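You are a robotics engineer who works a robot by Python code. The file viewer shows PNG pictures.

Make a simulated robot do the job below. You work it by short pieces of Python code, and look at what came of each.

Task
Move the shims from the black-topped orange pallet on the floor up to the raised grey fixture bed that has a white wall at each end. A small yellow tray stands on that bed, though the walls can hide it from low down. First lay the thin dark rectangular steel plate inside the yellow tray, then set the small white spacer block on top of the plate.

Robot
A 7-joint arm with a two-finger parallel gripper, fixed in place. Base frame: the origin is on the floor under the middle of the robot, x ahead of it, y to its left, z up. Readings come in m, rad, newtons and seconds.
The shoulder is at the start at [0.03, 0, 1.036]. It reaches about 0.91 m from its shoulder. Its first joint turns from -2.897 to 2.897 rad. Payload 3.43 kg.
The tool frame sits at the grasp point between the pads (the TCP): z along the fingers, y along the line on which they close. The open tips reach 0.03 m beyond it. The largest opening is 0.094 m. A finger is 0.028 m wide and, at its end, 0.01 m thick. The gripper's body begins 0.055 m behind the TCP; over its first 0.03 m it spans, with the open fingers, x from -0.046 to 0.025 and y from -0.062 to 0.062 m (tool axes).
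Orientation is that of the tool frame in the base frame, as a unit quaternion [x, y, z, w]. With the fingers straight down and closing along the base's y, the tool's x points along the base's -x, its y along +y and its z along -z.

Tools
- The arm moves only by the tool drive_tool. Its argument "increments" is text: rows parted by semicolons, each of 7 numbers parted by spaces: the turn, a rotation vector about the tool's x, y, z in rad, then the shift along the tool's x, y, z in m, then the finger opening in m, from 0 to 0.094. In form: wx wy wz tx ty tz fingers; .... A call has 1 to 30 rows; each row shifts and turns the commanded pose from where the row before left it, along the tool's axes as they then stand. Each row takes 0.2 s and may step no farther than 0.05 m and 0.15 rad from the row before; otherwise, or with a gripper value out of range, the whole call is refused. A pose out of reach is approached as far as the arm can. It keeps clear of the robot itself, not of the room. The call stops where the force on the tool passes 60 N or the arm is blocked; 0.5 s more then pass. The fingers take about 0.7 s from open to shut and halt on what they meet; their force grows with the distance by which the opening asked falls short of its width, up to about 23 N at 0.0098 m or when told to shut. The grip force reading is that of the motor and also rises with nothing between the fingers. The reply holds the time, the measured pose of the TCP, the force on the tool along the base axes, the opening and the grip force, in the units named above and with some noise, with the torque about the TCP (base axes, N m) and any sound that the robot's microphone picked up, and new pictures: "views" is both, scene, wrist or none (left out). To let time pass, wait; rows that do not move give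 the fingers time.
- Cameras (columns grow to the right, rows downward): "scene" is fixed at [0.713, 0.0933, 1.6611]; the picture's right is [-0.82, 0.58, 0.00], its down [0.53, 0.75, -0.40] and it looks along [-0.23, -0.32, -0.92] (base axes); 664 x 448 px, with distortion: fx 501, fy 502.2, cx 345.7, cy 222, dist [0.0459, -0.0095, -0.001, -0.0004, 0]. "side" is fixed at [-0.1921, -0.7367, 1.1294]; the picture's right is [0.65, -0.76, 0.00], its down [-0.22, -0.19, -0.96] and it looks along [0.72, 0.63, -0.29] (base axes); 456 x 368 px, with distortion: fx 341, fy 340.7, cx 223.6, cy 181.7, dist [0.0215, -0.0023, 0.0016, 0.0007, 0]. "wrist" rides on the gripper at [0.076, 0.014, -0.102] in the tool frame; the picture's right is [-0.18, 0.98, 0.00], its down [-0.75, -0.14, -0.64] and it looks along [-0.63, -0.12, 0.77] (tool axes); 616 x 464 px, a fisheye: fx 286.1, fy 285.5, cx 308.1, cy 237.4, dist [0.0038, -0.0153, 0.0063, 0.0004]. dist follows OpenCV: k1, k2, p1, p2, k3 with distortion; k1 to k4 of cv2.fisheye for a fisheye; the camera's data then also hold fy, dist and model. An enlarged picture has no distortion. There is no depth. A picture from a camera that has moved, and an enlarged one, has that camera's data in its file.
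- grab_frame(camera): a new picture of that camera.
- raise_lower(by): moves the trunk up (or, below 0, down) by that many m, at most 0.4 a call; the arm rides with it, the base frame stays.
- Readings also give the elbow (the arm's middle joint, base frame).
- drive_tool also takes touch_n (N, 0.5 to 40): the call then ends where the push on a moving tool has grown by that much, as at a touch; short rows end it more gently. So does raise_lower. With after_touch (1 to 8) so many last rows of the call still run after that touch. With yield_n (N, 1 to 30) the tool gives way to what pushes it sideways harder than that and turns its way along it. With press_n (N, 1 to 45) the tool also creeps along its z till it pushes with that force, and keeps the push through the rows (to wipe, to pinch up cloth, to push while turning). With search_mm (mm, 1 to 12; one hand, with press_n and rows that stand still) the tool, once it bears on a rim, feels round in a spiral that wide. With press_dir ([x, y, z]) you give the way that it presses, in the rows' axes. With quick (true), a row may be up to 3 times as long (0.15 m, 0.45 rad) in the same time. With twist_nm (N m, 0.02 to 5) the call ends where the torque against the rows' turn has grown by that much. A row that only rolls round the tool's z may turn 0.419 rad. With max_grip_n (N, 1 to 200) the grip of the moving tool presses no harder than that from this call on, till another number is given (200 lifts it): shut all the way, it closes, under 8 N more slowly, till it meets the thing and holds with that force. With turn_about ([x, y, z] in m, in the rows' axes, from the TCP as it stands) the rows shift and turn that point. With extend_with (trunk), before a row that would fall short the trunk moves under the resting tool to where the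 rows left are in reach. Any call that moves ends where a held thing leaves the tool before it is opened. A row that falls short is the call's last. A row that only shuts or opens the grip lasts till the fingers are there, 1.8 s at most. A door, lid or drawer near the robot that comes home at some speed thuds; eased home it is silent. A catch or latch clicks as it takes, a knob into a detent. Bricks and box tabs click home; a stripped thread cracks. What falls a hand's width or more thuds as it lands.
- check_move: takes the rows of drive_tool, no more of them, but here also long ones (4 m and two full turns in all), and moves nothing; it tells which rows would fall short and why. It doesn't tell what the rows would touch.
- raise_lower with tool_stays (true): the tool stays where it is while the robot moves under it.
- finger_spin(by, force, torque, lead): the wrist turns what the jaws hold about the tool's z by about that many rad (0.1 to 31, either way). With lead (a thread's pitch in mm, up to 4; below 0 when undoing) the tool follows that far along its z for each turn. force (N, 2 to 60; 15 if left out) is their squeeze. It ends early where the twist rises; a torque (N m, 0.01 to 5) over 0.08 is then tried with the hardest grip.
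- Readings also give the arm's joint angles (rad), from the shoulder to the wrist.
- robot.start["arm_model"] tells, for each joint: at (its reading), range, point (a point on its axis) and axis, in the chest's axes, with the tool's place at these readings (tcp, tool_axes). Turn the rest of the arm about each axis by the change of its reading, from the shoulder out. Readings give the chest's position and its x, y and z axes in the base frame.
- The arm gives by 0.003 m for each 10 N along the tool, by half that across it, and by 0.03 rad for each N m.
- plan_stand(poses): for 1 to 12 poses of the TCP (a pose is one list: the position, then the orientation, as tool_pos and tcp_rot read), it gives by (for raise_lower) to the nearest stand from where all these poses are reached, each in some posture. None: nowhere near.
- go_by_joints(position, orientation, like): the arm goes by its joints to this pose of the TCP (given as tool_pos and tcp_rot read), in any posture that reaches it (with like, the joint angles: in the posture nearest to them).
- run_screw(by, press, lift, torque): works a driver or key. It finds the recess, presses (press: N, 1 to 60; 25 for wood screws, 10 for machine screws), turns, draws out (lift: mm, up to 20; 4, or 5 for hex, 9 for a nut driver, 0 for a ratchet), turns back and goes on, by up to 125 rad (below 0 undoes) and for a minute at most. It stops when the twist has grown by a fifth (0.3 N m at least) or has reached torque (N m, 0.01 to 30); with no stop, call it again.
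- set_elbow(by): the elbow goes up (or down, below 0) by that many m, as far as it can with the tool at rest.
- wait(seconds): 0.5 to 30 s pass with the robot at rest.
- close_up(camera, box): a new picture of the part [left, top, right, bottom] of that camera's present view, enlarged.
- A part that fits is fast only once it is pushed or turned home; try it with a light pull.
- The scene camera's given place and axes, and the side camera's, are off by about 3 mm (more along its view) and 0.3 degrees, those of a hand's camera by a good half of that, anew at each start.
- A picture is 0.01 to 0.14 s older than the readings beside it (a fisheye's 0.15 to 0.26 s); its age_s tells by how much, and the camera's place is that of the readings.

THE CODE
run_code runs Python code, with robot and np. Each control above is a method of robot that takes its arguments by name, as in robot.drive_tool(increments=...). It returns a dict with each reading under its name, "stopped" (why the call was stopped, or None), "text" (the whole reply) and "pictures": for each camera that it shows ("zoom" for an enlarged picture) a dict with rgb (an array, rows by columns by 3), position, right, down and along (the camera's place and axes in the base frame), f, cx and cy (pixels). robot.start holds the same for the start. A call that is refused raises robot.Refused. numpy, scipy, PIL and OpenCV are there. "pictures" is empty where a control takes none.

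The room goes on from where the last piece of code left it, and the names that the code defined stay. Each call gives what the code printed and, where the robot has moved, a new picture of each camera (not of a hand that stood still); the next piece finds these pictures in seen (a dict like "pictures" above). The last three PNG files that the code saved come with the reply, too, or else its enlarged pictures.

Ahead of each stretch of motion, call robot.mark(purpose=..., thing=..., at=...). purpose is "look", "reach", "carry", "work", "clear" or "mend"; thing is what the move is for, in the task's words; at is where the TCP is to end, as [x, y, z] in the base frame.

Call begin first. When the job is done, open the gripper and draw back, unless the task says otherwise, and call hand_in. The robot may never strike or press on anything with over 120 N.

Request:
begin()

```text
The code runs in /workdir/runs/start0.
clock: 0.0
tool_pos: [0.4438, -0.2127, 1.1458]
tcp_rot: [0.0, 1.0, 0.0, 0.0]
wrist_force: [0.3, 0.9, -0.2]
ft_torque: [0.0, 0.01, 0.0]
finger_gap: 0.0943
grip_force: 0.0
joint angles: [0.396, 0.255, -0.098, 1.51, 0.024, 1.377, -0.496]
elbow: [0.1479, -0.0519, 1.3799]
trunk travel left (down, up): [-0.045, 0.545]
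chest position: [-0.0001, -0.0004, 1.035]
chest axes: [[1.0, -0.0004, -0.0002], [0.0004, 1.0, 0.0001], [0.0002, -0.0001, 1.0]]
at 0 s; pictures: scene, wrist, side
```

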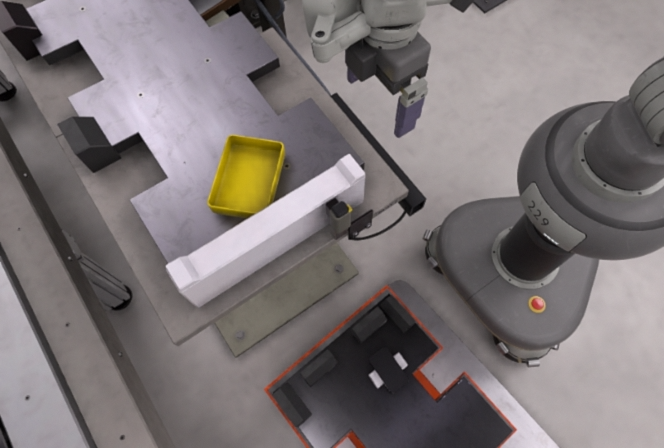

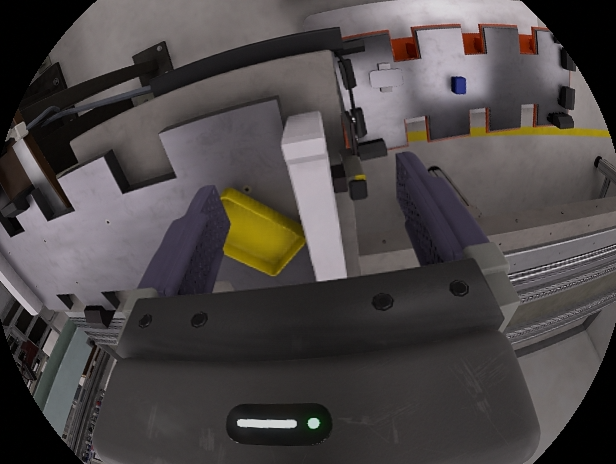

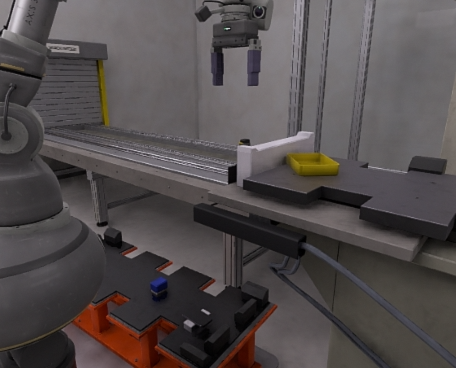

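```python
print(robot.start.keys())
print(robot.start["arm_model"])
for k,v in robot.start["pictures"].items():
    print(k,{a:(b if a!='rgb' else b.shape) for a,b in v.items()})
from PIL import Image
r=robot.close_up(camera="scene",box=[330,320,450,420])
print(r['text'])
r=robot.close_up(camera="side",box=[130,260,250,360])
r=robot.close_up(camera="wrist",box=[350,40,490,140])
```

```text
dict_keys(['stopped', 'text', 'clock', 'tool_pos', 'tcp_rot', 'wrist_force', 'ft_torque', 'finger_gap', 'grip_force', 'joint angles', 'elbow', 'trunk travel left (down, up)', 'chest position', 'chest axes', 'pictures', 'arm_model'])
{'at': [0.39636, 0.25552, -0.09791, 1.50971, 0.02531, 1.37759, -0.4955], 'range': [[-2.86234, 2.86234], [-1.46608, 2.05949], [-2.56563, 2.56563], [0.03491, 2.56563], [-2.86234, 2.86234], [-2.00713, 2.00713], [-3.00197, 3.00197]], 'point': [[0.0298, 0.0001, -0.1654], [0.0298, 0.0001, 0.0002], [0.0552, -0.0106, 0.1059], [0.1465, -0.0527, 0.343], [0.2461, -0.1055, 0.3592], [0.4433, -0.2122, 0.3154], [0.4434, -0.2122, 0.2454]], 'axis': [[0.0002, -0.0001, -1.0], [0.386, 0.9225, 0.0], [0.2329, -0.0975, 0.9676], [0.4714, 0.8816, -0.0247], [0.8633, -0.4669, -0.1917], [0.4758, 0.8796, 0.0001], [0.0003, -0.0001, -1.0]], 'slides': [False, False, False, False, False, False, False], 'tcp': [0.4434, -0.2122, 0.1104], 'tool_axes': [[-1.0, 0.0004, -0.0003], [0.0004, 1.0, -0.0001], [0.0003, -0.0001, -1.0]]}
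scene {'position': array([0.713 , 0.0933, 1.6611]), 'right': array([-0.818 ,  0.5753,  0.    ]), 'down': array([ 0.5284,  0.7513, -0.3954]), 'along': array([-0.2275, -0.3235, -0.9185]), 'f': 501.0, 'cx': 345.7, 'cy': 222.0, 'fy': 502.2, 'dist': array([ 0.0459, -0.0095, -0.001 , -0.0004,  0.    ]), 'model': 'radial', 'age_s': 0.023, 'rgb': (448, 664, 3)}
wrist {'position': array([ 0.3673, -0.1986,  1.2476]), 'right': array([ 1.849e-01,  9.828e-01, -4.000e-04]), 'down': array([ 0.7536, -0.1415,  0.642 ]), 'along': array([ 0.6308, -0.119 , -0.7667]), 'f': 286.1, 'cx': 308.1, 'cy': 237.4, 'fy': 285.5, 'dist': array([ 0.0038, -0.0153,  0.0063,  0.0004]), 'model': 'fisheye', 'age_s': 0.209, 'rgb': (464, 616, 3)}
side {'position': array([-0.1921, -0.7367,  1.1294]), 'right': array([ 0.6549, -0.7557,  0.    ]), 'down': array([-0.2168, -0.1879, -0.958 ]), 'along': array([ 0.724 ,  0.6273, -0.2869]), 'f': 341.0, 'cx': 223.6, 'cy': 181.7, 'fy': 340.7, 'dist': array([ 0.0215, -0.0023,  0.0016,  0.0007,  0.    ]), 'model': 'radial', 'age_s': 0.036, 'rgb': (368, 456, 3)}
4.52 times; it has an f, cx and cy of its own
at 0 s; pictures: 002_zoom.png, 003_zoom.png, 004_zoom.png
```

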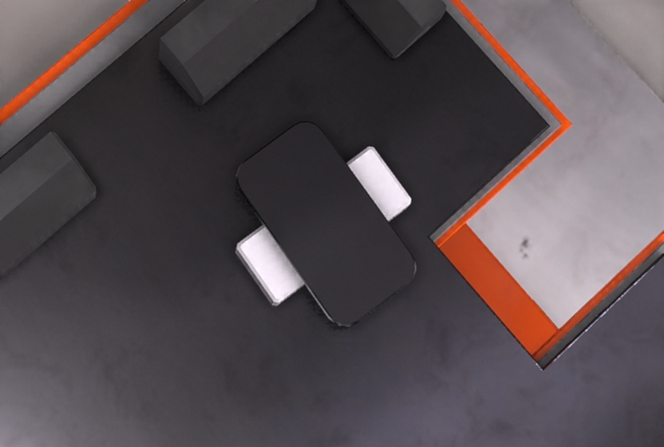

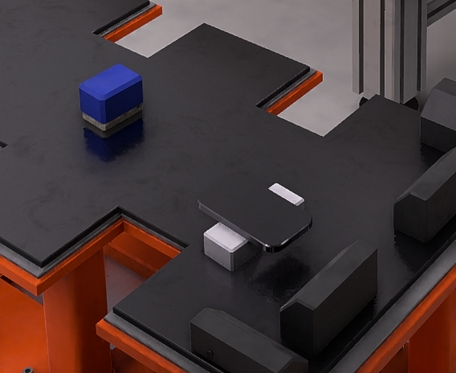

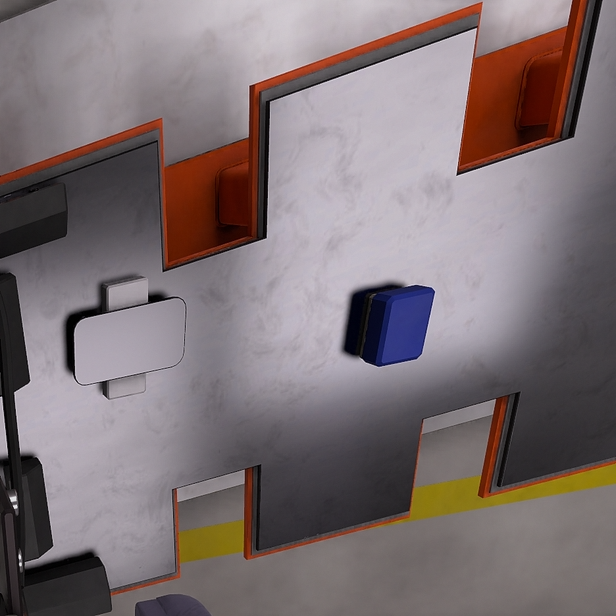

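```python
import cv2, pickle
Z={}
def zoom(name,cam,box):
    r=robot.close_up(camera=cam,box=box)
    p=r['pictures']['zoom']; Z[name]=p
    Image.fromarray(p['rgb']).save(name+'.png')
    print(name,p['rgb'].shape,{k:v for k,v in p.items() if k!='rgb'})
    return p
zoom('sc_pl','scene',[355,340,425,402])
zoom('si_pl','side',[175,298,225,342])
zoom('wr_pl','wrist',[360,52,412,104])
```

```text
sc_pl (447, 664, 3) {'position': array([0.713 , 0.0933, 1.6611]), 'right': array([-0.818 ,  0.5753,  0.    ]), 'down': array([ 0.5284,  0.7513, -0.3954]), 'along': array([-0.2275, -0.3235, -0.9185]), 'f': 3651.8, 'cx': 9.8, 'cy': -855.9, 'age_s': 0.023}
si_pl (373, 456, 3) {'position': array([-0.1921, -0.7367,  1.1294]), 'right': array([ 0.6549, -0.7557,  0.    ]), 'down': array([-0.2168, -0.1879, -0.958 ]), 'along': array([ 0.724 ,  0.6273, -0.2869]), 'f': 2923.7, 'cx': 429.8, 'cy': -993.7, 'age_s': 0.036}
wr_pl (616, 616, 3) {'position': array([ 0.3673, -0.1986,  1.2476]), 'right': array([ 1.849e-01,  9.828e-01, -4.000e-04]), 'down': array([ 0.7536, -0.1415,  0.642 ]), 'along': array([ 0.6308, -0.119 , -0.7667]), 'f': 2090.7, 'cx': -370.4, 'cy': 1683.0, 'age_s': 0.209}
at 0 s; pictures: sc_pl.png, si_pl.png, wr_pl.png
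```

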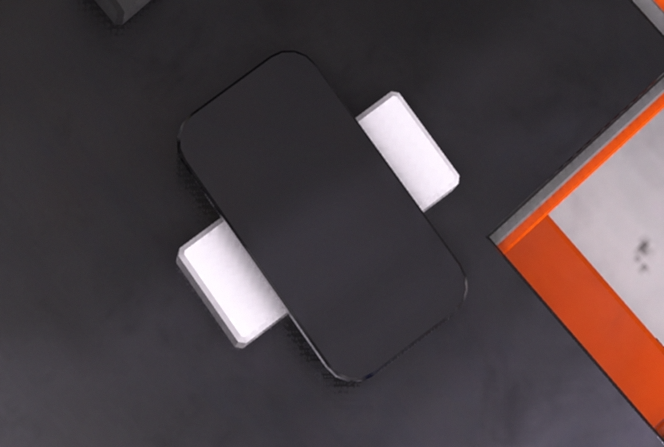

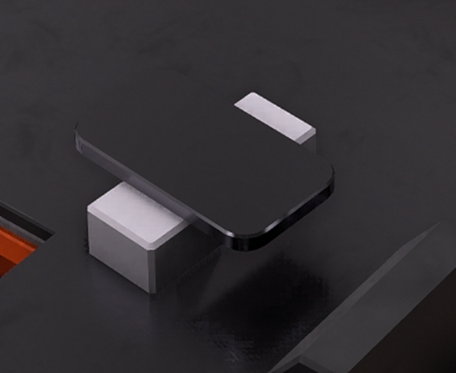

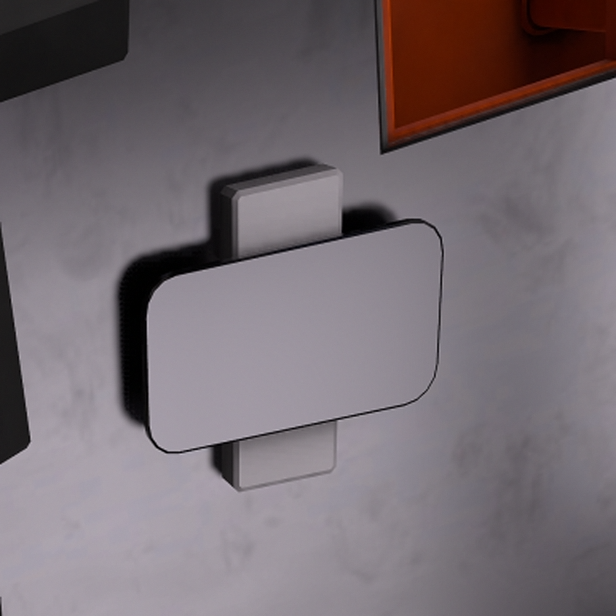

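```python
def ray(p,uv):
    u,v=uv
    if 'dist' in p and p.get('model'):
        K=np.array([[p['f'],0,p['cx']],[0,p.get('fy',p['f']),p['cy']],[0,0,1]])
        pt=np.array([[[u,v]]],float)
        if p['model']=='fisheye': x,y=cv2.fisheye.undistortPoints(pt,K,np.array(p['dist'],float))[0,0]
        else: x,y=cv2.undistortPoints(pt,K,np.array(p['dist'],float))[0,0]
    else:
        x=(u-p['cx'])/p['f']; y=(v-p['cy'])/p.get('fy',p['f'])
    d=x*np.array(p['right'])+y*np.array(p['down'])+np.array(p['along'])
    return np.array(p['position'],float),d/np.linalg.norm(d)
def tri(*obs):
    A=np.zeros((3,3));b=np.zeros(3);rs=[ray(p,uv) for p,uv in obs]
    for o,d in rs:
        M=np.eye(3)-np.outer(d,d);A+=M;b+=M@o
    X=np.linalg.solve(A,b)
    return X,[round(float(np.linalg.norm(np.cross(X-o,d))),4) for o,d in rs]
def onz(p,uv,z):
    o,d=ray(p,uv);return o+d*(z-o[2])/d[2]
def proj(p,X):
    X=np.atleast_2d(X)-np.array(p['position'])
    c=np.stack([X@np.array(p['right']),X@np.array(p['down']),X@np.array(p['along'])],1)
    if 'dist' in p and p.get('model'):
        K=np.array([[p['f'],0,p['cx']],[0,p.get('fy',p['f']),p['cy']],[0,0,1]])
        if p['model']=='fisheye': return cv2.fisheye.projectPoints(c[None],np.zeros(3),np.zeros(3),K,np.array(p['dist'],float))[0].reshape(-1,2)
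        return cv2.projectPoints(c,np.zeros(3),np.zeros(3),K,np.array(p['dist'],float))[0].reshape(-1,2)
    return np.stack([p['cx']+p['f']*c[:,0]/c[:,2],p['cy']+p.get('fy',p['f'])*c[:,1]/c[:,2]],1)
np.set_printoptions(precision=4,suppress=True)
S,D,W=Z['sc_pl'],Z['si_pl'],Z['wr_pl']
for n,a,b,c in [('-x-y',(395,94),(152,244),(236,195)),('-x+y',(459,180),(90,205),(340,171)),('+x-y',(183,254),(312,128),(240,486)),('+x+y',(242,343),(251,93),(334,468))]:
    print(n,tri((S,a),(D,b),(W,c)),tri((S,a),(D,b)))
zoom('sc_tray','scene',[190,120,310,230])
zoom('si_tray','side',[275,135,350,195])
zoom('wr_tray','wrist',[200,170,320,290])
```

```text
-x-y (array([0.4818, 0.0031, 0.3078]), [0.0025, 0.0051, 0.0032]) (array([0.4819, 0.0014, 0.3077]), [0.0037, 0.0037])
-x+y (array([0.4815, 0.0403, 0.3073]), [0.0028, 0.0055, 0.0034]) (array([0.4817, 0.0384, 0.3071]), [0.004, 0.004])
+x-y (array([0.5777, 0.0042, 0.307 ]), [0.0026, 0.0052, 0.0036]) (array([0.5777, 0.0021, 0.3069]), [0.0037, 0.0037])
+x+y (array([0.5783, 0.0408, 0.3064]), [0.0024, 0.0049, 0.0035]) (array([0.5783, 0.0388, 0.3061]), [0.0034, 0.0034])
sc_tray (447, 664, 3) {'position': array([0.713 , 0.0933, 1.6611]), 'right': array([-0.818 ,  0.5753,  0.    ]), 'down': array([ 0.5284,  0.7513, -0.3954]), 'along': array([-0.2275, -0.3235, -0.9185]), 'f': 2046.3, 'cx': 721.2, 'cy': 414.2, 'age_s': 0.023}
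si_tray (373, 456, 3) {'position': array([-0.1921, -0.7367,  1.1294]), 'right': array([ 0.6549, -0.7557,  0.    ]), 'down': array([-0.2168, -0.1879, -0.958 ]), 'along': array([ 0.724 ,  0.6273, -0.2869]), 'f': 2083.6, 'cx': -313.7, 'cy': 288.1, 'age_s': 0.036}
wr_tray (616, 616, 3) {'position': array([ 0.3673, -0.1986,  1.2476]), 'right': array([ 0.1849,  0.9828, -0.0004]), 'down': array([ 0.7536, -0.1415,  0.642 ]), 'along': array([ 0.6308, -0.119 , -0.7667]), 'f': 1373.2, 'cx': 556.7, 'cy': 347.2, 'age_s': 0.209}
at 0 s; pictures: sc_tray.png, si_tray.png, wr_tray.png
```

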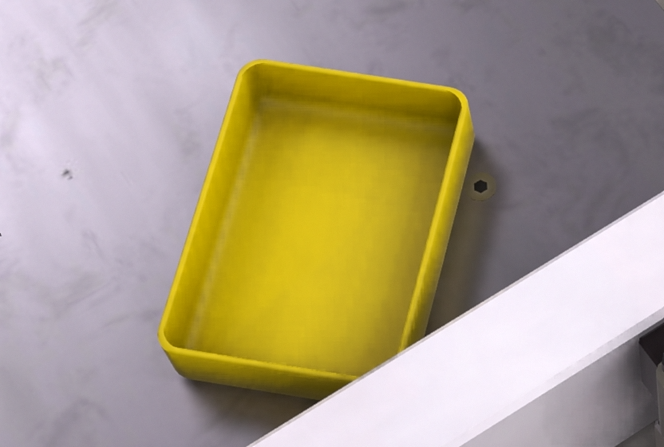

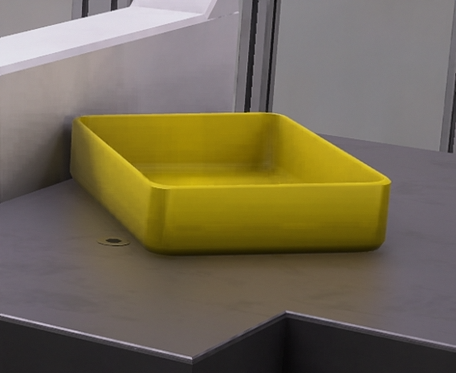

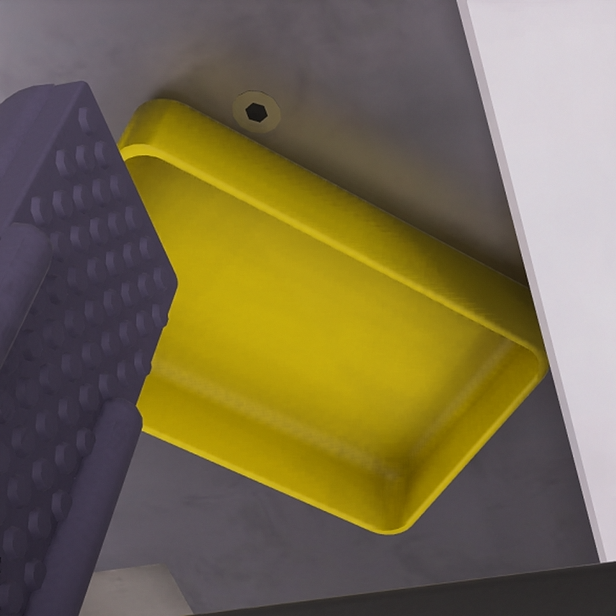

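```python
St,Dt,Wt=Z['sc_tray'],Z['si_tray'],Z['wr_tray']
print('bolt',tri((St,(480,186)),(Dt,(114,241)),(Wt,(256,112))))
print('B',tri((St,(463,92)),(Dt,(157,186)),(Wt,(137,149))))
print('C',tri((St,(164,344)),(Dt,(277,114)),(Wt,(393,531))))
print('A',tri((St,(249,64)),(Dt,(388,182))))
print('D',tri((Wt,(543,362)),(Dt,(77,117))))
zoom('sc_wall','scene',[150,140,440,360])
zoom('si_wall','side',[180,110,350,280])
zoom('wr_wall','wrist',[250,20,450,220])
```

```text
bolt (array([ 0.5499, -0.3228,  0.8999]), [0.0033, 0.004, 0.0012])
B (array([ 0.5384, -0.3475,  0.93  ]), [0.003, 0.0033, 0.0017])
C (array([ 0.6979, -0.3196,  0.9292]), [0.0047, 0.0054, 0.0021])
A (array([ 0.6033, -0.4145,  0.9288]), [0.0041, 0.0041])
D (array([ 0.6366, -0.2547,  0.9286]), [0.0018, 0.0018])
sc_wall (447, 664, 3) {'position': array([0.713 , 0.0933, 1.6611]), 'right': array([-0.818 ,  0.5753,  0.    ]), 'down': array([ 0.5284,  0.7513, -0.3954]), 'along': array([-0.2275, -0.3235, -0.9185]), 'f': 1023.1, 'cx': 434.1, 'cy': 166.6, 'age_s': 0.023}
si_wall (373, 456, 3) {'position': array([-0.1921, -0.7367,  1.1294]), 'right': array([ 0.6549, -0.7557,  0.    ]), 'down': array([-0.2168, -0.1879, -0.958 ]), 'along': array([ 0.724 ,  0.6273, -0.2869]), 'f': 748.1, 'cx': 137.6, 'cy': 157.4, 'age_s': 0.036}
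wr_wall (616, 616, 3) {'position': array([ 0.3673, -0.1986,  1.2476]), 'right': array([ 0.1849,  0.9828, -0.0004]), 'down': array([ 0.7536, -0.1415,  0.642 ]), 'along': array([ 0.6308, -0.119 , -0.7667]), 'f': 603.4, 'cx': 173.6, 'cy': 652.9, 'age_s': 0.209}
at 0 s; pictures: sc_wall.png, si_wall.png, wr_wall.png
```

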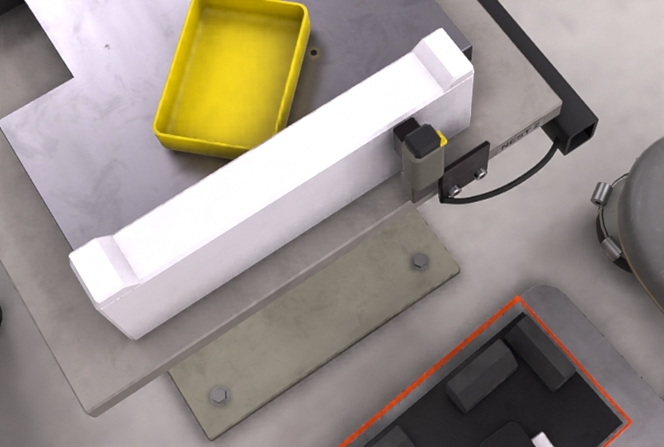

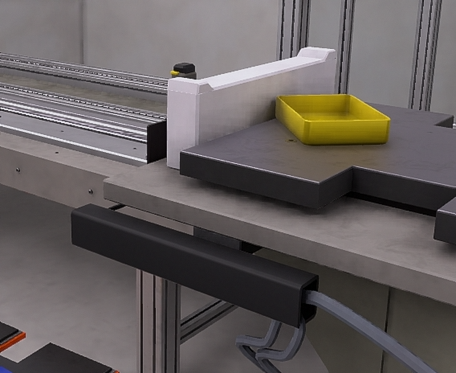

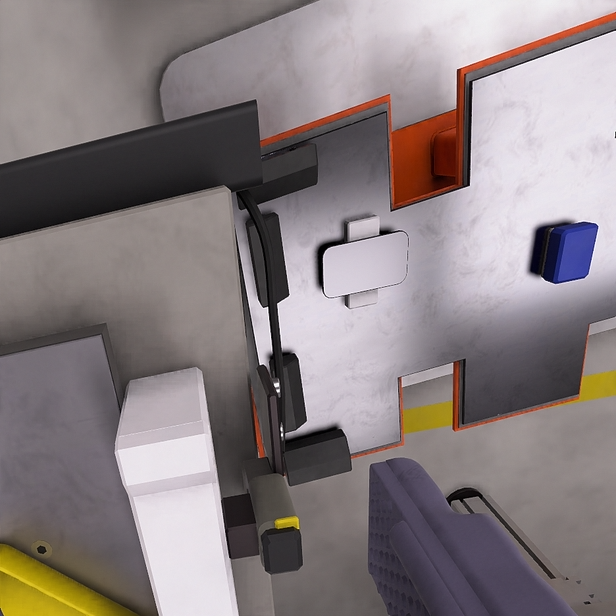

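```python
Sw,Dw,Ww=Z['sc_wall'],Z['si_wall'],Z['wr_wall']
print('table corner -x+y',tri((Sw,(561,104)),(Dw,(104,179)),(Ww,(231,188))))
print('duct end top -x',tri((Sw,(598,120)),(Dw,(72,209)),(Ww,(256,101))))
print('wall top -x +y',tri((Sw,(472,68)),(Dw,(169,81)),(Ww,(207,433))))
print('wall top -x -y',tri((Sw,(442,28)),(Dw,(198,84)),(Ww,(117,449))))
print('wall top +x -y',tri((Sw,(70,255)),(Dw,(335,50))))
print('sensor top',tri((Sw,(423,140)),(Dw,(184,65)),(Ww,(283,551))))
print('bed corner',tri((Sw,(471,46)),(Dw,(180,151)),(Ww,(103,335))))
print('table +x+y', onz(Sw,(88,414),0.87))
for uv in [(113,237),(140,280),(412,53),(443,92)]: print('wall mid',onz(Sw,uv,0.975))
print('pallet notch',tri((S,(493,237)),(D,(52,234)),(W,(382,152))))
print('blue',tri((robot.start['pictures']['wrist'],(459,85)),(robot.start['pictures']['side'],(159,283))))
# plate edges
for z in [0.313]:
    for uv in [(181,122),(272,53),(310,60),(464,270),(463,305),(371,377),(330,368),(183,157)]: print('S',onz(S,uv,z))
    for uv in [(147,305),(178,274),(408,222),(442,245),(437,372),(410,404),(176,452),(148,428)]: print('W',onz(W,uv,z))
# heights from side camera
def height(p,uvtop,uvbot,ztop):
    T=onz(p,uvtop,ztop);o,d=ray(p,uvbot)
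    t=np.dot(T[:2]-o[:2],d[:2])/np.dot(d[:2],d[:2]);return ztop-(o+t*d)[2]
print('block h',height(D,(152,246),(152,294),0.307),height(D,(88,208),(89,252),0.307))
print('plate t',height(D,(240,236),(240,251),0.313))
print('tray h',height(Dt,(270,186),(268,254),0.93))
```

```text
table corner -x+y (array([ 0.3906, -0.1749,  0.8614]), [0.0017, 0.0048, 0.0032])
duct end top -x (array([ 0.3596, -0.1545,  0.8286]), [0.0022, 0.0041, 0.0027])
wall top -x +y (array([ 0.4713, -0.204 ,  0.9663]), [0.0025, 0.0044, 0.0019])
wall top -x -y (array([ 0.4701, -0.2463,  0.9679]), [0.003, 0.0043, 0.0014])
wall top +x -y (array([ 0.7948, -0.2483,  0.9682]), [0.0046, 0.0046])
sensor top (array([ 0.5382, -0.1739,  0.9721]), [0.0026, 0.0047, 0.0022])
bed corner (array([ 0.4352, -0.2503,  0.8989]), [0.002, 0.0036, 0.0016])
table +x+y [ 0.8511 -0.1692  0.87  ]
wall mid [ 0.7606 -0.2349  0.975 ]
wall mid [ 0.7602 -0.1959  0.975 ]
wall mid [ 0.5024 -0.2357  0.975 ]
wall mid [ 0.5024 -0.1946  0.975 ]
pallet notch (array([0.4802, 0.0624, 0.2824]), [0.0034, 0.0048, 0.003])
blue (array([0.5652, 0.2796, 0.321 ]), [0.0044, 0.0044])
S [ 0.5494 -0.0322  0.313 ]
S [ 0.5079 -0.0329  0.313 ]
S [ 0.4981 -0.023   0.313 ]
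S [0.4975 0.067  0.313 ]
S [0.5051 0.0762 0.313 ]
S [0.5464 0.0767 0.313 ]
S [0.5563 0.066  0.313 ]
S [ 0.556  -0.0219  0.313 ]
W [ 0.5086 -0.0278  0.313 ]
W [ 0.5009 -0.0162  0.313 ]
W [0.5003 0.0673 0.313 ]
W [0.5099 0.08   0.313 ]
W [0.5508 0.0805 0.313 ]
W [0.5598 0.0709 0.313 ]
W [ 0.5595 -0.018   0.313 ]
W [ 0.5492 -0.0286  0.313 ]
block h 0.023364373524460136 0.021722813933432172
plate t 0.007256100468967797
tray h 0.028062884102312613
at 0 s; pictures: none, as the robot has not moved
```

```python
from scipy.spatial.transform import Rotation as R
def Rdown(az):
    a=np.radians(az); x=np.array([np.cos(a),np.sin(a),0]); z=np.array([0,0,-1.]); return R.from_matrix(np.stack([x,np.cross(z,x),z],1))
def pose(p,az): return list(map(float,p))+list(map(float,Rdown(az).as_quat()))
print(robot.plan_stand(poses=[pose([0.529,0.024,0.335],270),pose([0.53,0.022,0.315],180),pose([0.618,-0.334,0.93],223.5),pose([0.618,-0.334,1.06],223.5),pose([0.53,0.02,1.06],250),pose([0.53,0.02,0.8],270)])['text'])
zoom('si_f','side',[195,30,275,95])
zoom('sc_f','scene',[335,55,445,145])
zoom('si_h','side',[170,0,290,95])
```

```text
by: None
si_f (373, 456, 3) {'position': array([-0.1921, -0.7367,  1.1294]), 'right': array([ 0.6549, -0.7557,  0.    ]), 'down': array([-0.2168, -0.1879, -0.958 ]), 'along': array([ 0.724 ,  0.6273, -0.2869]), 'f': 1945.9, 'cx': 163.0, 'cy': 866.0, 'age_s': 0.036}
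sc_f (447, 664, 3) {'position': array([0.713 , 0.0933, 1.6611]), 'right': array([-0.818 ,  0.5753,  0.    ]), 'down': array([ 0.5284,  0.7513, -0.3954]), 'along': array([-0.2275, -0.3235, -0.9185]), 'f': 2514.7, 'cx': 110.3, 'cy': 831.1, 'age_s': 0.023}
si_h (373, 456, 3) {'position': array([-0.1921, -0.7367,  1.1294]), 'right': array([ 0.6549, -0.7557,  0.    ]), 'down': array([-0.2168, -0.1879, -0.958 ]), 'along': array([ 0.724 ,  0.6273, -0.2869]), 'f': 1297.3, 'cx': 203.8, 'cy': 695.8, 'age_s': 0.036}
at 0 s; pictures: scene, wrist, side, si_f.png, sc_f.png, si_h.png
```

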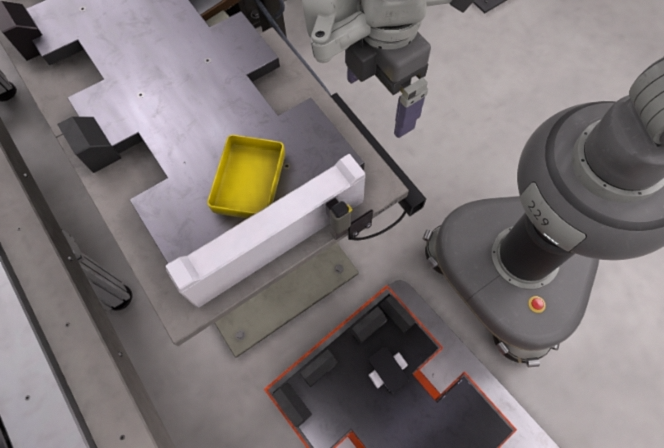

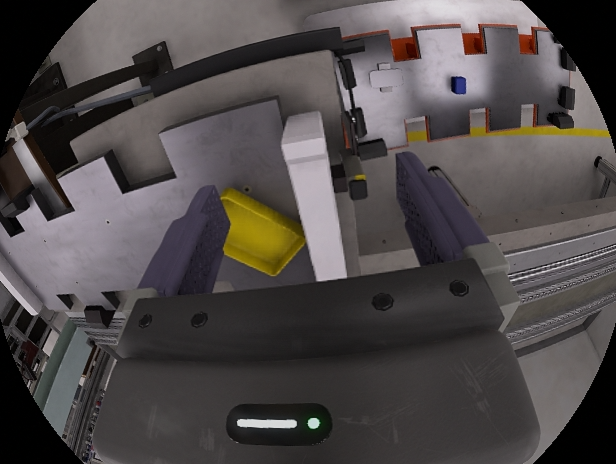

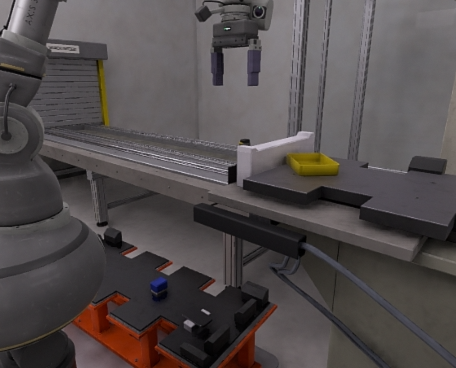

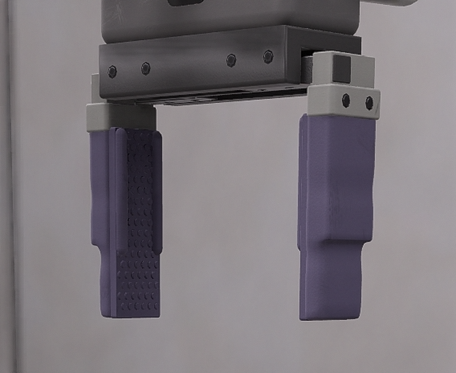

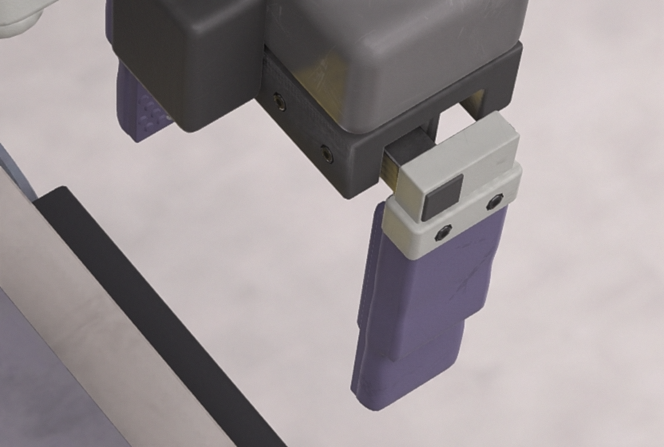

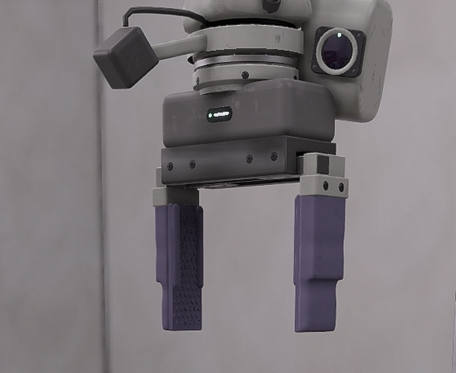

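```python
for p,az in [([0.529,0.024,0.335],270),([0.529,0.024,0.335],90),([0.53,0.022,0.315],180),([0.53,0.022,0.325],180),([0.618,-0.334,0.93],223.5),([0.618,-0.334,0.93],43.5),([0.618,-0.334,1.0],223.5),([0.618,-0.334,1.04],223.5),([0.618,-0.334,1.06],223.5),([0.53,0.02,1.06],250),([0.53,0.02,0.8],270)]:
    print(p,az,robot.plan_stand(poses=[pose(p,az)])['text'])
# finger tips in the fixed cameras
tp=np.array(robot.start['tool_pos']);Rt=R.from_quat(robot.start['tcp_rot'])
for sy in(-1,1):
  for sx in(-1,1):
    for y in (0.047,0.057):
        X=tp+Rt.apply([sx*0.014,sy*y,0.03]);print(sx,sy,y,X,proj(Z['si_f'],X),proj(Z['sc_f'],X),proj(Z['wr_tray'],X),proj(Z['wr_wall'],X))
```

```text
[0.529, 0.024, 0.335] 270 by: None
[0.529, 0.024, 0.335] 90 by: None
[0.53, 0.022, 0.315] 180 by: None
[0.53, 0.022, 0.325] 180 by: None
[0.618, -0.334, 0.93] 223.5 by: None
[0.618, -0.334, 0.93] 43.5 by: None
[0.618, -0.334, 1.0] 223.5 by: None
[0.618, -0.334, 1.04] 223.5 by: None
[0.618, -0.334, 1.06] 223.5 by: None
[0.53, 0.02, 1.06] 250 by: 0.0
[0.53, 0.02, 0.8] 270 by: 0.0
-1 -1 0.047 [ 0.4578 -0.2597  1.1158] [[326.8678 318.9462]] [[131.4928 142.0259]] [[197.5388 282.7019]] [[ 15.7804 624.5588]]
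-1 -1 0.057 [ 0.4578 -0.2697  1.1158] [[347.3702 319.239 ]] [[110.0014 117.388 ]] [[119.0967 294.8257]] [[-18.688  629.8861]]
1 -1 0.047 [ 0.4298 -0.2597  1.1158] [[283.9141 319.9052]] [[216.0598  93.7301]] [[106.4846  78.8749]] [[-24.2299 534.9948]]
1 -1 0.057 [ 0.4298 -0.2697  1.1158] [[304.6122 320.214 ]] [[194.3682  69.5509]] [[19.4675 94.0651]] [[-62.4662 541.6696]]
-1 1 0.047 [ 0.4578 -0.1657  1.1158] [[149.2458 316.4097]] [[344.0871 385.7461]] [[994.0655 159.592 ]] [[365.7835 570.4629]]
-1 1 0.057 [ 0.4578 -0.1557  1.1158] [[131.8194 316.1608]] [[367.8935 413.0379]] [[1085.6552  145.4361]] [[406.029  564.2426]]
1 1 0.047 [ 0.4298 -0.1657  1.1158] [[104.9775 317.2358]] [[430.5297 332.7958]] [[998.5734 -76.8535]] [[367.7643 466.566 ]]
1 1 0.057 [ 0.4298 -0.1557  1.1158] [[ 87.4587 316.9744]] [[454.5342 359.5532]] [[1102.1527  -94.9349]] [[413.2783 458.6208]]
at 0 s; pictures: scene, wrist, side
```

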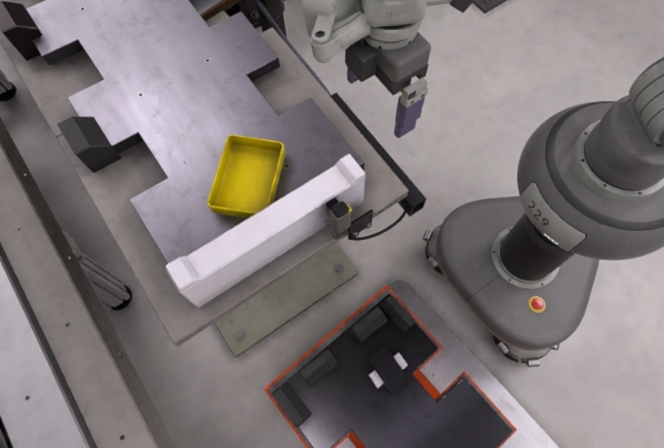

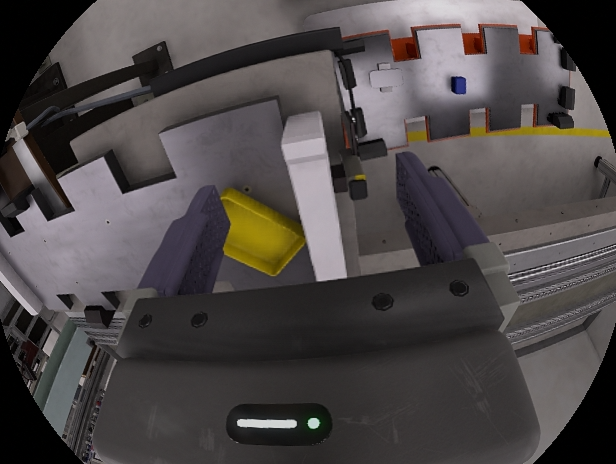

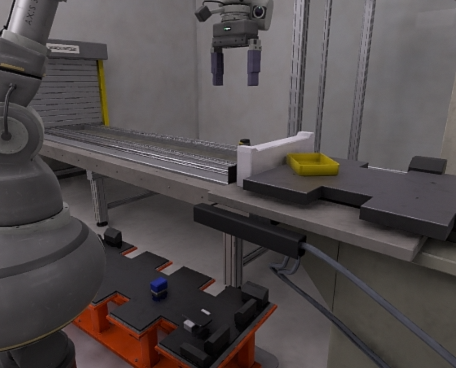

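```python
def rows_from(p0,R0,poses):
    out=[];p=np.array(p0,float);Rc=R0
    for (q,Rq,g) in poses:
        w=(Rc.inv()*Rq).as_rotvec();t=Rc.inv().apply(np.array(q)-p)
        out.append(' '.join('%.5f'%v for v in list(w)+list(t)+[g]));p=np.array(q,float);Rc=Rq
    return '; '.join(out)
def chk(poses,p0=None,R0=None):
    r=robot.check_move(increments=rows_from(tp if p0 is None else p0,Rt if R0 is None else R0,poses));print(r['text']);print('--');return r
chk([([0.529,0.024,1.05],Rdown(180),0.09),([0.529,0.024,1.05],Rdown(270),0.09),([0.529,0.024,0.6],Rdown(270),0.09),([0.529,0.024,0.42],Rdown(270),0.09),([0.529,0.024,0.38],Rdown(270),0.09),([0.529,0.024,0.36],Rdown(270),0.09),([0.529,0.024,0.335],Rdown(270),0.09),([0.529,0.024,0.315],Rdown(270),0.09)])
chk([(tp,Rdown(223.5),0.09),([0.618,-0.334,1.04],Rdown(223.5),0.09),([0.618,-0.334,1.0],Rdown(223.5),0.09),([0.618,-0.334,0.93],Rdown(223.5),0.09),([0.618,-0.334,0.83],Rdown(223.5),0.09)])
```

```text
would fall short: row 7, 8 (row 7: joint 2 at its end (1 is at the shoulder); short by 0.015 m and 0.0 rad; no clear posture reaches the last pose from here; with extend_with the robot looks for a place from which the rows are in reach)
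--
would fall short: row 2 (row 2: the arm is stretched; short by 0.005 m and 0.0 rad; another posture of the arm reaches the last pose; with extend_with the robot looks for a place from which the rows are in reach)
--
at 0 s; pictures: scene, wrist, side
```

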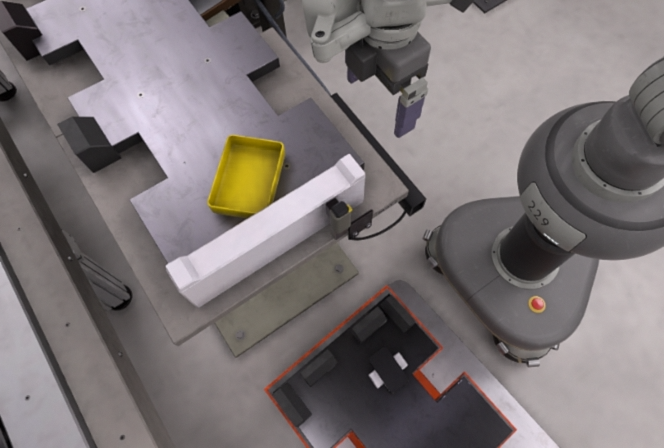

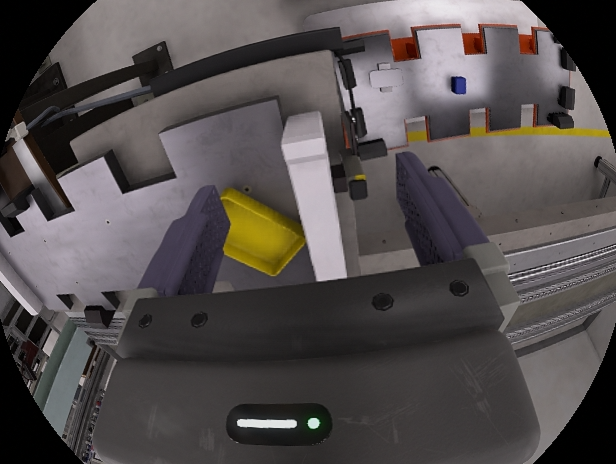

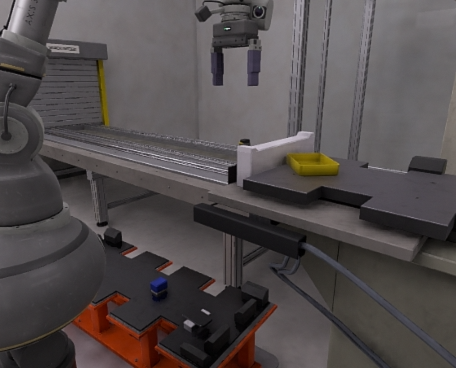

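```python
from scipy.spatial.transform import Slerp
from scipy.interpolate import BSpline
last=robot.start
def show(r):
    global last
    last=r;print(r['text']);return r
def cur(): return np.array(last['tool_pos'],float),R.from_quat(last['tcp_rot'])
def curve(ctrl,R0,R1,g0,g1,n,rot=(0,1),grp=(0,1),ramp=0.2):
    ctrl=np.array(ctrl,float);k=min(3,len(ctrl)-1);m=len(ctrl)
    kn=np.r_[[0]*k,np.linspace(0,1,m-k+1),[1]*k]
    P=BSpline(kn,ctrl,k)(np.linspace(0,1,2000));s=np.r_[0,np.cumsum(np.linalg.norm(np.diff(P,axis=0),axis=1))]
    t=(np.arange(n)+0.5)/n;v=np.minimum(1,np.minimum(t,1-t)/ramp);v=np.sin(v*np.pi/2);f=np.cumsum(v)/v.sum()
    sl=Slerp([0,1],R.concatenate([R0,R1]));out=[]
    sm=lambda x,a:(lambda u:u*u*(3-2*u))(np.clip((x-a[0])/(a[1]-a[0]),0,1))
    for fi in f:
        out.append((np.array([np.interp(fi*s[-1],s,P[:,j]) for j in range(3)]),sl(sm(fi,rot)),g0+(g1-g0)*sm(fi,grp)))
    return out
def stats(p0,R0,ps):
    P=np.array([p0]+[p[0] for p in ps]);Rs=[R0]+[p[1] for p in ps]
    return np.linalg.norm(np.diff(P,axis=0),axis=1).max(),max((Rs[i].inv()*Rs[i+1]).magnitude() for i in range(len(ps)))
goal=[0.529,0.025,0.385]
robot.mark(purpose="reach",thing="thin dark rectangular steel plate",at=[0.529,0.025,0.338])
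show(robot.raise_lower(by=-0.045))
p0,R0=cur()
ps=curve([p0,[0.47,-0.09,p0[2]],[0.51,0.03,1.07],[0.529,0.03,0.85],[0.529,0.025,0.6],goal],R0,Rdown(270),0.094,0.074,24,rot=(0.05,0.9),grp=(0.4,0.9))
print(stats(p0,R0,ps));print(np.array([p[0] for p in ps]))
c=chk(ps,p0,R0)
if 'would fall short' not in c['text']:
    show(robot.drive_tool(increments=rows_from(p0,R0,ps)))
```

```text
clock: 1.1
tool_pos: [0.444, -0.2116, 1.1012]
tcp_rot: [0.0, 1.0, 0.0, 0.0]
wrist_force: [0.6, -0.1, -0.3]
ft_torque: [-0.03, -0.03, 0.0]
finger_gap: 0.0943
grip_force: 0.0
joint angles: [0.394, 0.255, -0.099, 1.51, 0.026, 1.379, -0.494]
elbow: [0.1479, -0.0522, 1.3353]
trunk travel left (down, up): [0.0, 0.59]
chest position: [-0.0001, -0.0002, 0.9899]
chest axes: [[1.0, 0.0, -0.0002], [0.0, 1.0, 0.0001], [0.0002, -0.0001, 1.0]]
(np.float64(0.04374820240698555), 0.13480527998360403)
[[ 0.4455 -0.2046  1.1012]
 [ 0.4499 -0.1845  1.1009]
 [ 0.4571 -0.1534  1.0997]
 [ 0.4665 -0.1149  1.0962]
 [ 0.4778 -0.0736  1.0884]
 [ 0.4899 -0.0346  1.073 ]
 [ 0.5018 -0.0031  1.0455]
 [ 0.511   0.0158  1.0074]
 [ 0.517   0.0247  0.965 ]
 [ 0.521   0.0283  0.9216]
 [ 0.5237  0.0291  0.878 ]
 [ 0.5255  0.0289  0.8342]
 [ 0.5268  0.0283  0.7905]
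 [ 0.5276  0.0277  0.7468]
 [ 0.5282  0.0271  0.703 ]
 [ 0.5285  0.0265  0.6593]
 [ 0.5288  0.0261  0.6156]
 [ 0.5289  0.0257  0.5718]
 [ 0.529   0.0254  0.5281]
 [ 0.529   0.0252  0.4845]
 [ 0.529   0.0251  0.4447]
 [ 0.529   0.025   0.4127]
 [ 0.529   0.025   0.3921]
 [ 0.529   0.025   0.385 ]]
every row is in reach
--
clock: 6.3
tool_pos: [0.5288, 0.0252, 0.3839]
tcp_rot: [0.709, -0.706, 0.0, -0.001]
wrist_force: [0.6, -0.1, -0.2]
ft_torque: [0.02, -0.01, 0.01]
finger_gap: 0.0733
grip_force: 0.0
joint angles: [0.07, 1.745, 0.19, 1.075, -0.546, 0.365, -1.162]
elbow: [0.3828, -0.0161, 0.8939]
joints allow a turn about the tool's z of: [5.236, -2.094]
trunk travel left (down, up): [0.0, 0.59]
chest position: [0.0, -0.0001, 0.9901]
chest axes: [[1.0, 0.0, -0.0003], [0.0, 1.0, 0.0], [0.0003, 0.0, 1.0]]
at 6 s; pictures: scene, wrist, side
```

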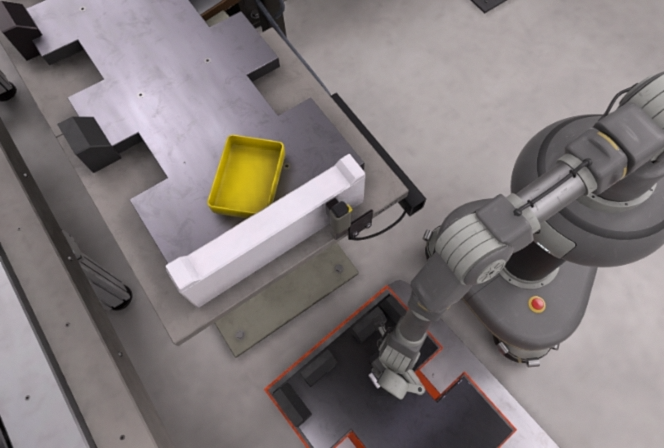

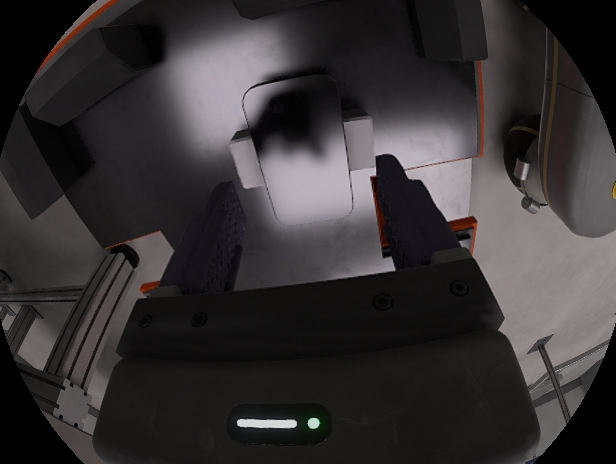

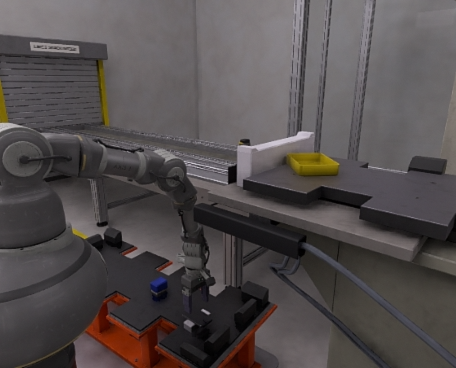

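```python
zoom('wr2','wrist',[215,60,395,240])
zoom('si2','side',[168,285,228,340])
```

```text
wr2 (616, 616, 3) {'position': array([ 0.515 , -0.0526,  0.4861]), 'right': array([-0.9835,  0.181 , -0.004 ]), 'down': array([0.1361, 0.754 , 0.6426]), 'along': array([ 0.1193,  0.6315, -0.7661]), 'f': 811.8, 'cx': 319.1, 'cy': 608.0, 'age_s': 0.233}
si2 (373, 456, 3) {'position': array([-0.1921, -0.7367,  1.1294]), 'right': array([ 0.6549, -0.7557,  0.    ]), 'down': array([-0.2168, -0.1879, -0.958 ]), 'along': array([ 0.724 ,  0.6273, -0.2869]), 'f': 2334.6, 'cx': 402.8, 'cy': -705.1, 'age_s': 0.026}
at 6 s; pictures: wr2.png, si2.png
```

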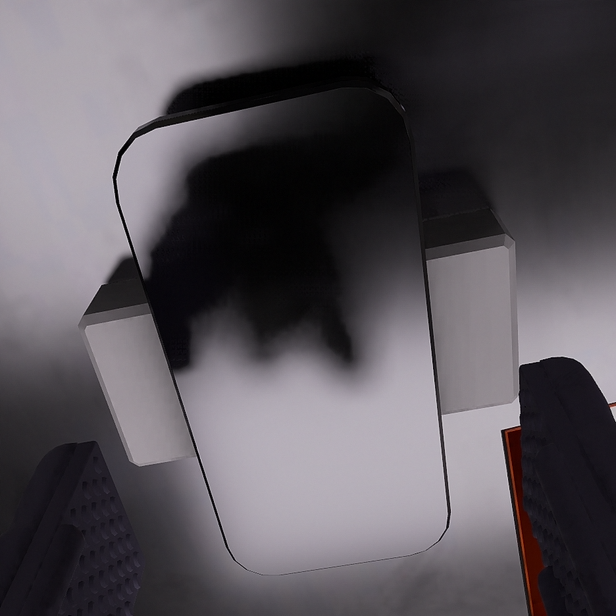

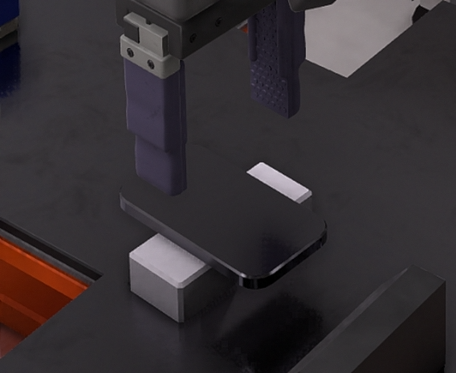

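```python
W2=Z['wr2']
cs=[(507,246),(513,401),(87,327),(135,464)]
for z in (0.303,0.305,0.307,0.309):
    P=np.array([onz(W2,c,z) for c in cs]);print(z,P.mean(0),np.linalg.norm(P[0]-P[2]),np.linalg.norm(P[1]-P[3]),np.linalg.norm(P[0]-P[1]),np.linalg.norm(P[2]-P[3]),np.degrees(np.arctan2(*(P[2]+P[3]-P[0]-P[1])[[1,0]])))
for c,a,b,w in zip(cs,[(395,94),(459,180),(183,254),(242,343)],[(152,244),(90,205),(312,128),(251,93)],[(236,195),(340,171),(240,486),(334,468)]):
    print(tri((W2,c),(S,a),(D,b),(W,w)),tri((W2,c),(W,w)))
for z in (0.311,0.314):
    P=np.array([onz(W2,c,z) for c in [(118,205),(228,548),(268,575),(411,556),(448,512),(411,137),(345,87),(160,126)]]);print(P,P.mean(0))
```

```text
0.303 [0.5332 0.0243 0.303 ] 0.0949076204032516 0.09583381788375007 0.036300878487664 0.036012130800819275 0.219785296775348
0.305 [0.533  0.0235 0.305 ] 0.09387094513942582 0.0947870257714207 0.03590436424967749 0.035618770551766106 0.21978529677535016
0.307 [0.5328 0.0226 0.307 ] 0.09283426987560008 0.09374023365909144 0.035507850011690996 0.03522541030271291 0.21978529677534597
0.309 [0.5326 0.0218 0.309 ] 0.09179759461177421 0.09269344154676201 0.0351113357737045 0.034832050053659726 0.21978529677534606
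(array([0.4831, 0.0039, 0.3064]), [0.0032, 0.004, 0.0047, 0.0033]) (array([0.4833, 0.0105, 0.2888]), [0.0001, 0.0001])
(array([0.4829, 0.0409, 0.3059]), [0.003, 0.0042, 0.0048, 0.0037]) (array([0.4831, 0.0484, 0.2905]), [0.0004, 0.0004])
(array([0.578 , 0.0044, 0.3074]), [0.0011, 0.0028, 0.0053, 0.0034]) (array([0.5785, 0.0068, 0.3061]), [0.0016, 0.0016])
(array([0.5787, 0.0407, 0.3066]), [0.0012, 0.0028, 0.0047, 0.0037]) (array([0.5814, 0.0458, 0.2982]), [0.0018, 0.0018])
[[ 0.5627 -0.0183  0.311 ]
 [ 0.5623  0.067   0.311 ]
 [ 0.5538  0.0777  0.311 ]
 [ 0.5148  0.0783  0.311 ]
 [ 0.504   0.0661  0.311 ]
 [ 0.5041 -0.0196  0.311 ]
 [ 0.5151 -0.0298  0.311 ]
 [ 0.5503 -0.03    0.311 ]] [0.5334 0.0239 0.311 ]
[[ 0.5619 -0.0189  0.314 ]
 [ 0.5615  0.065   0.314 ]
 [ 0.5532  0.0755  0.314 ]
 [ 0.5148  0.076   0.314 ]
 [ 0.5042  0.064   0.314 ]
 [ 0.5043 -0.0202  0.314 ]
 [ 0.5151 -0.0302  0.314 ]
 [ 0.5497 -0.0303  0.314 ]] [0.5331 0.0226 0.314 ]
at 6 s; pictures: none, as the robot has not moved
```

```python
def overlay(p,polys,name,scale=2,gamma=1.0):
    im=(255*(p['rgb']/255.)**gamma).astype(np.uint8)
    im=cv2.resize(im,None,fx=scale,fy=scale,interpolation=cv2.INTER_CUBIC)
    for P,c in polys:
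        uv=(proj(p,np.array(P))+0.5)*scale-0.5
        cv2.polylines(im,[np.round(uv*16).astype(np.int32)],True,c,1,cv2.LINE_AA,4)
    Image.fromarray(im).save(name)
def rect(c,L,Wd,az):
    a=np.radians(az);u=np.array([np.cos(a),np.sin(a),0]);v=np.array([-np.sin(a),np.cos(a),0])
    return [np.array(c)+i*L/2*u+j*Wd/2*v for i,j in[(1,1),(1,-1),(-1,-1),(-1,1)]]
def tips():
    p,Rr=cur();g=last['finger_gap']/2
    return [([p+Rr.apply([x,s*y,0.03]) for x,y in[(0.014,g),(0.014,g+0.01),(-0.014,g+0.01),(-0.014,g)]],(0,255,0)) for s in(1,-1)]
polys=tips()+[(rect([0.532,0.0235,0.312],0.108,0.058,90.2),(255,0,0)),(rect([0.532,0.0235,0.305],0.095,0.036,0.2),(0,200,255))]
overlay(W2,polys,'o1.png',gamma=0.5);overlay(Z['si2'],polys,'o2.png',gamma=0.6)
```

```text
at 6 s; pictures: o1.png, o2.png
```

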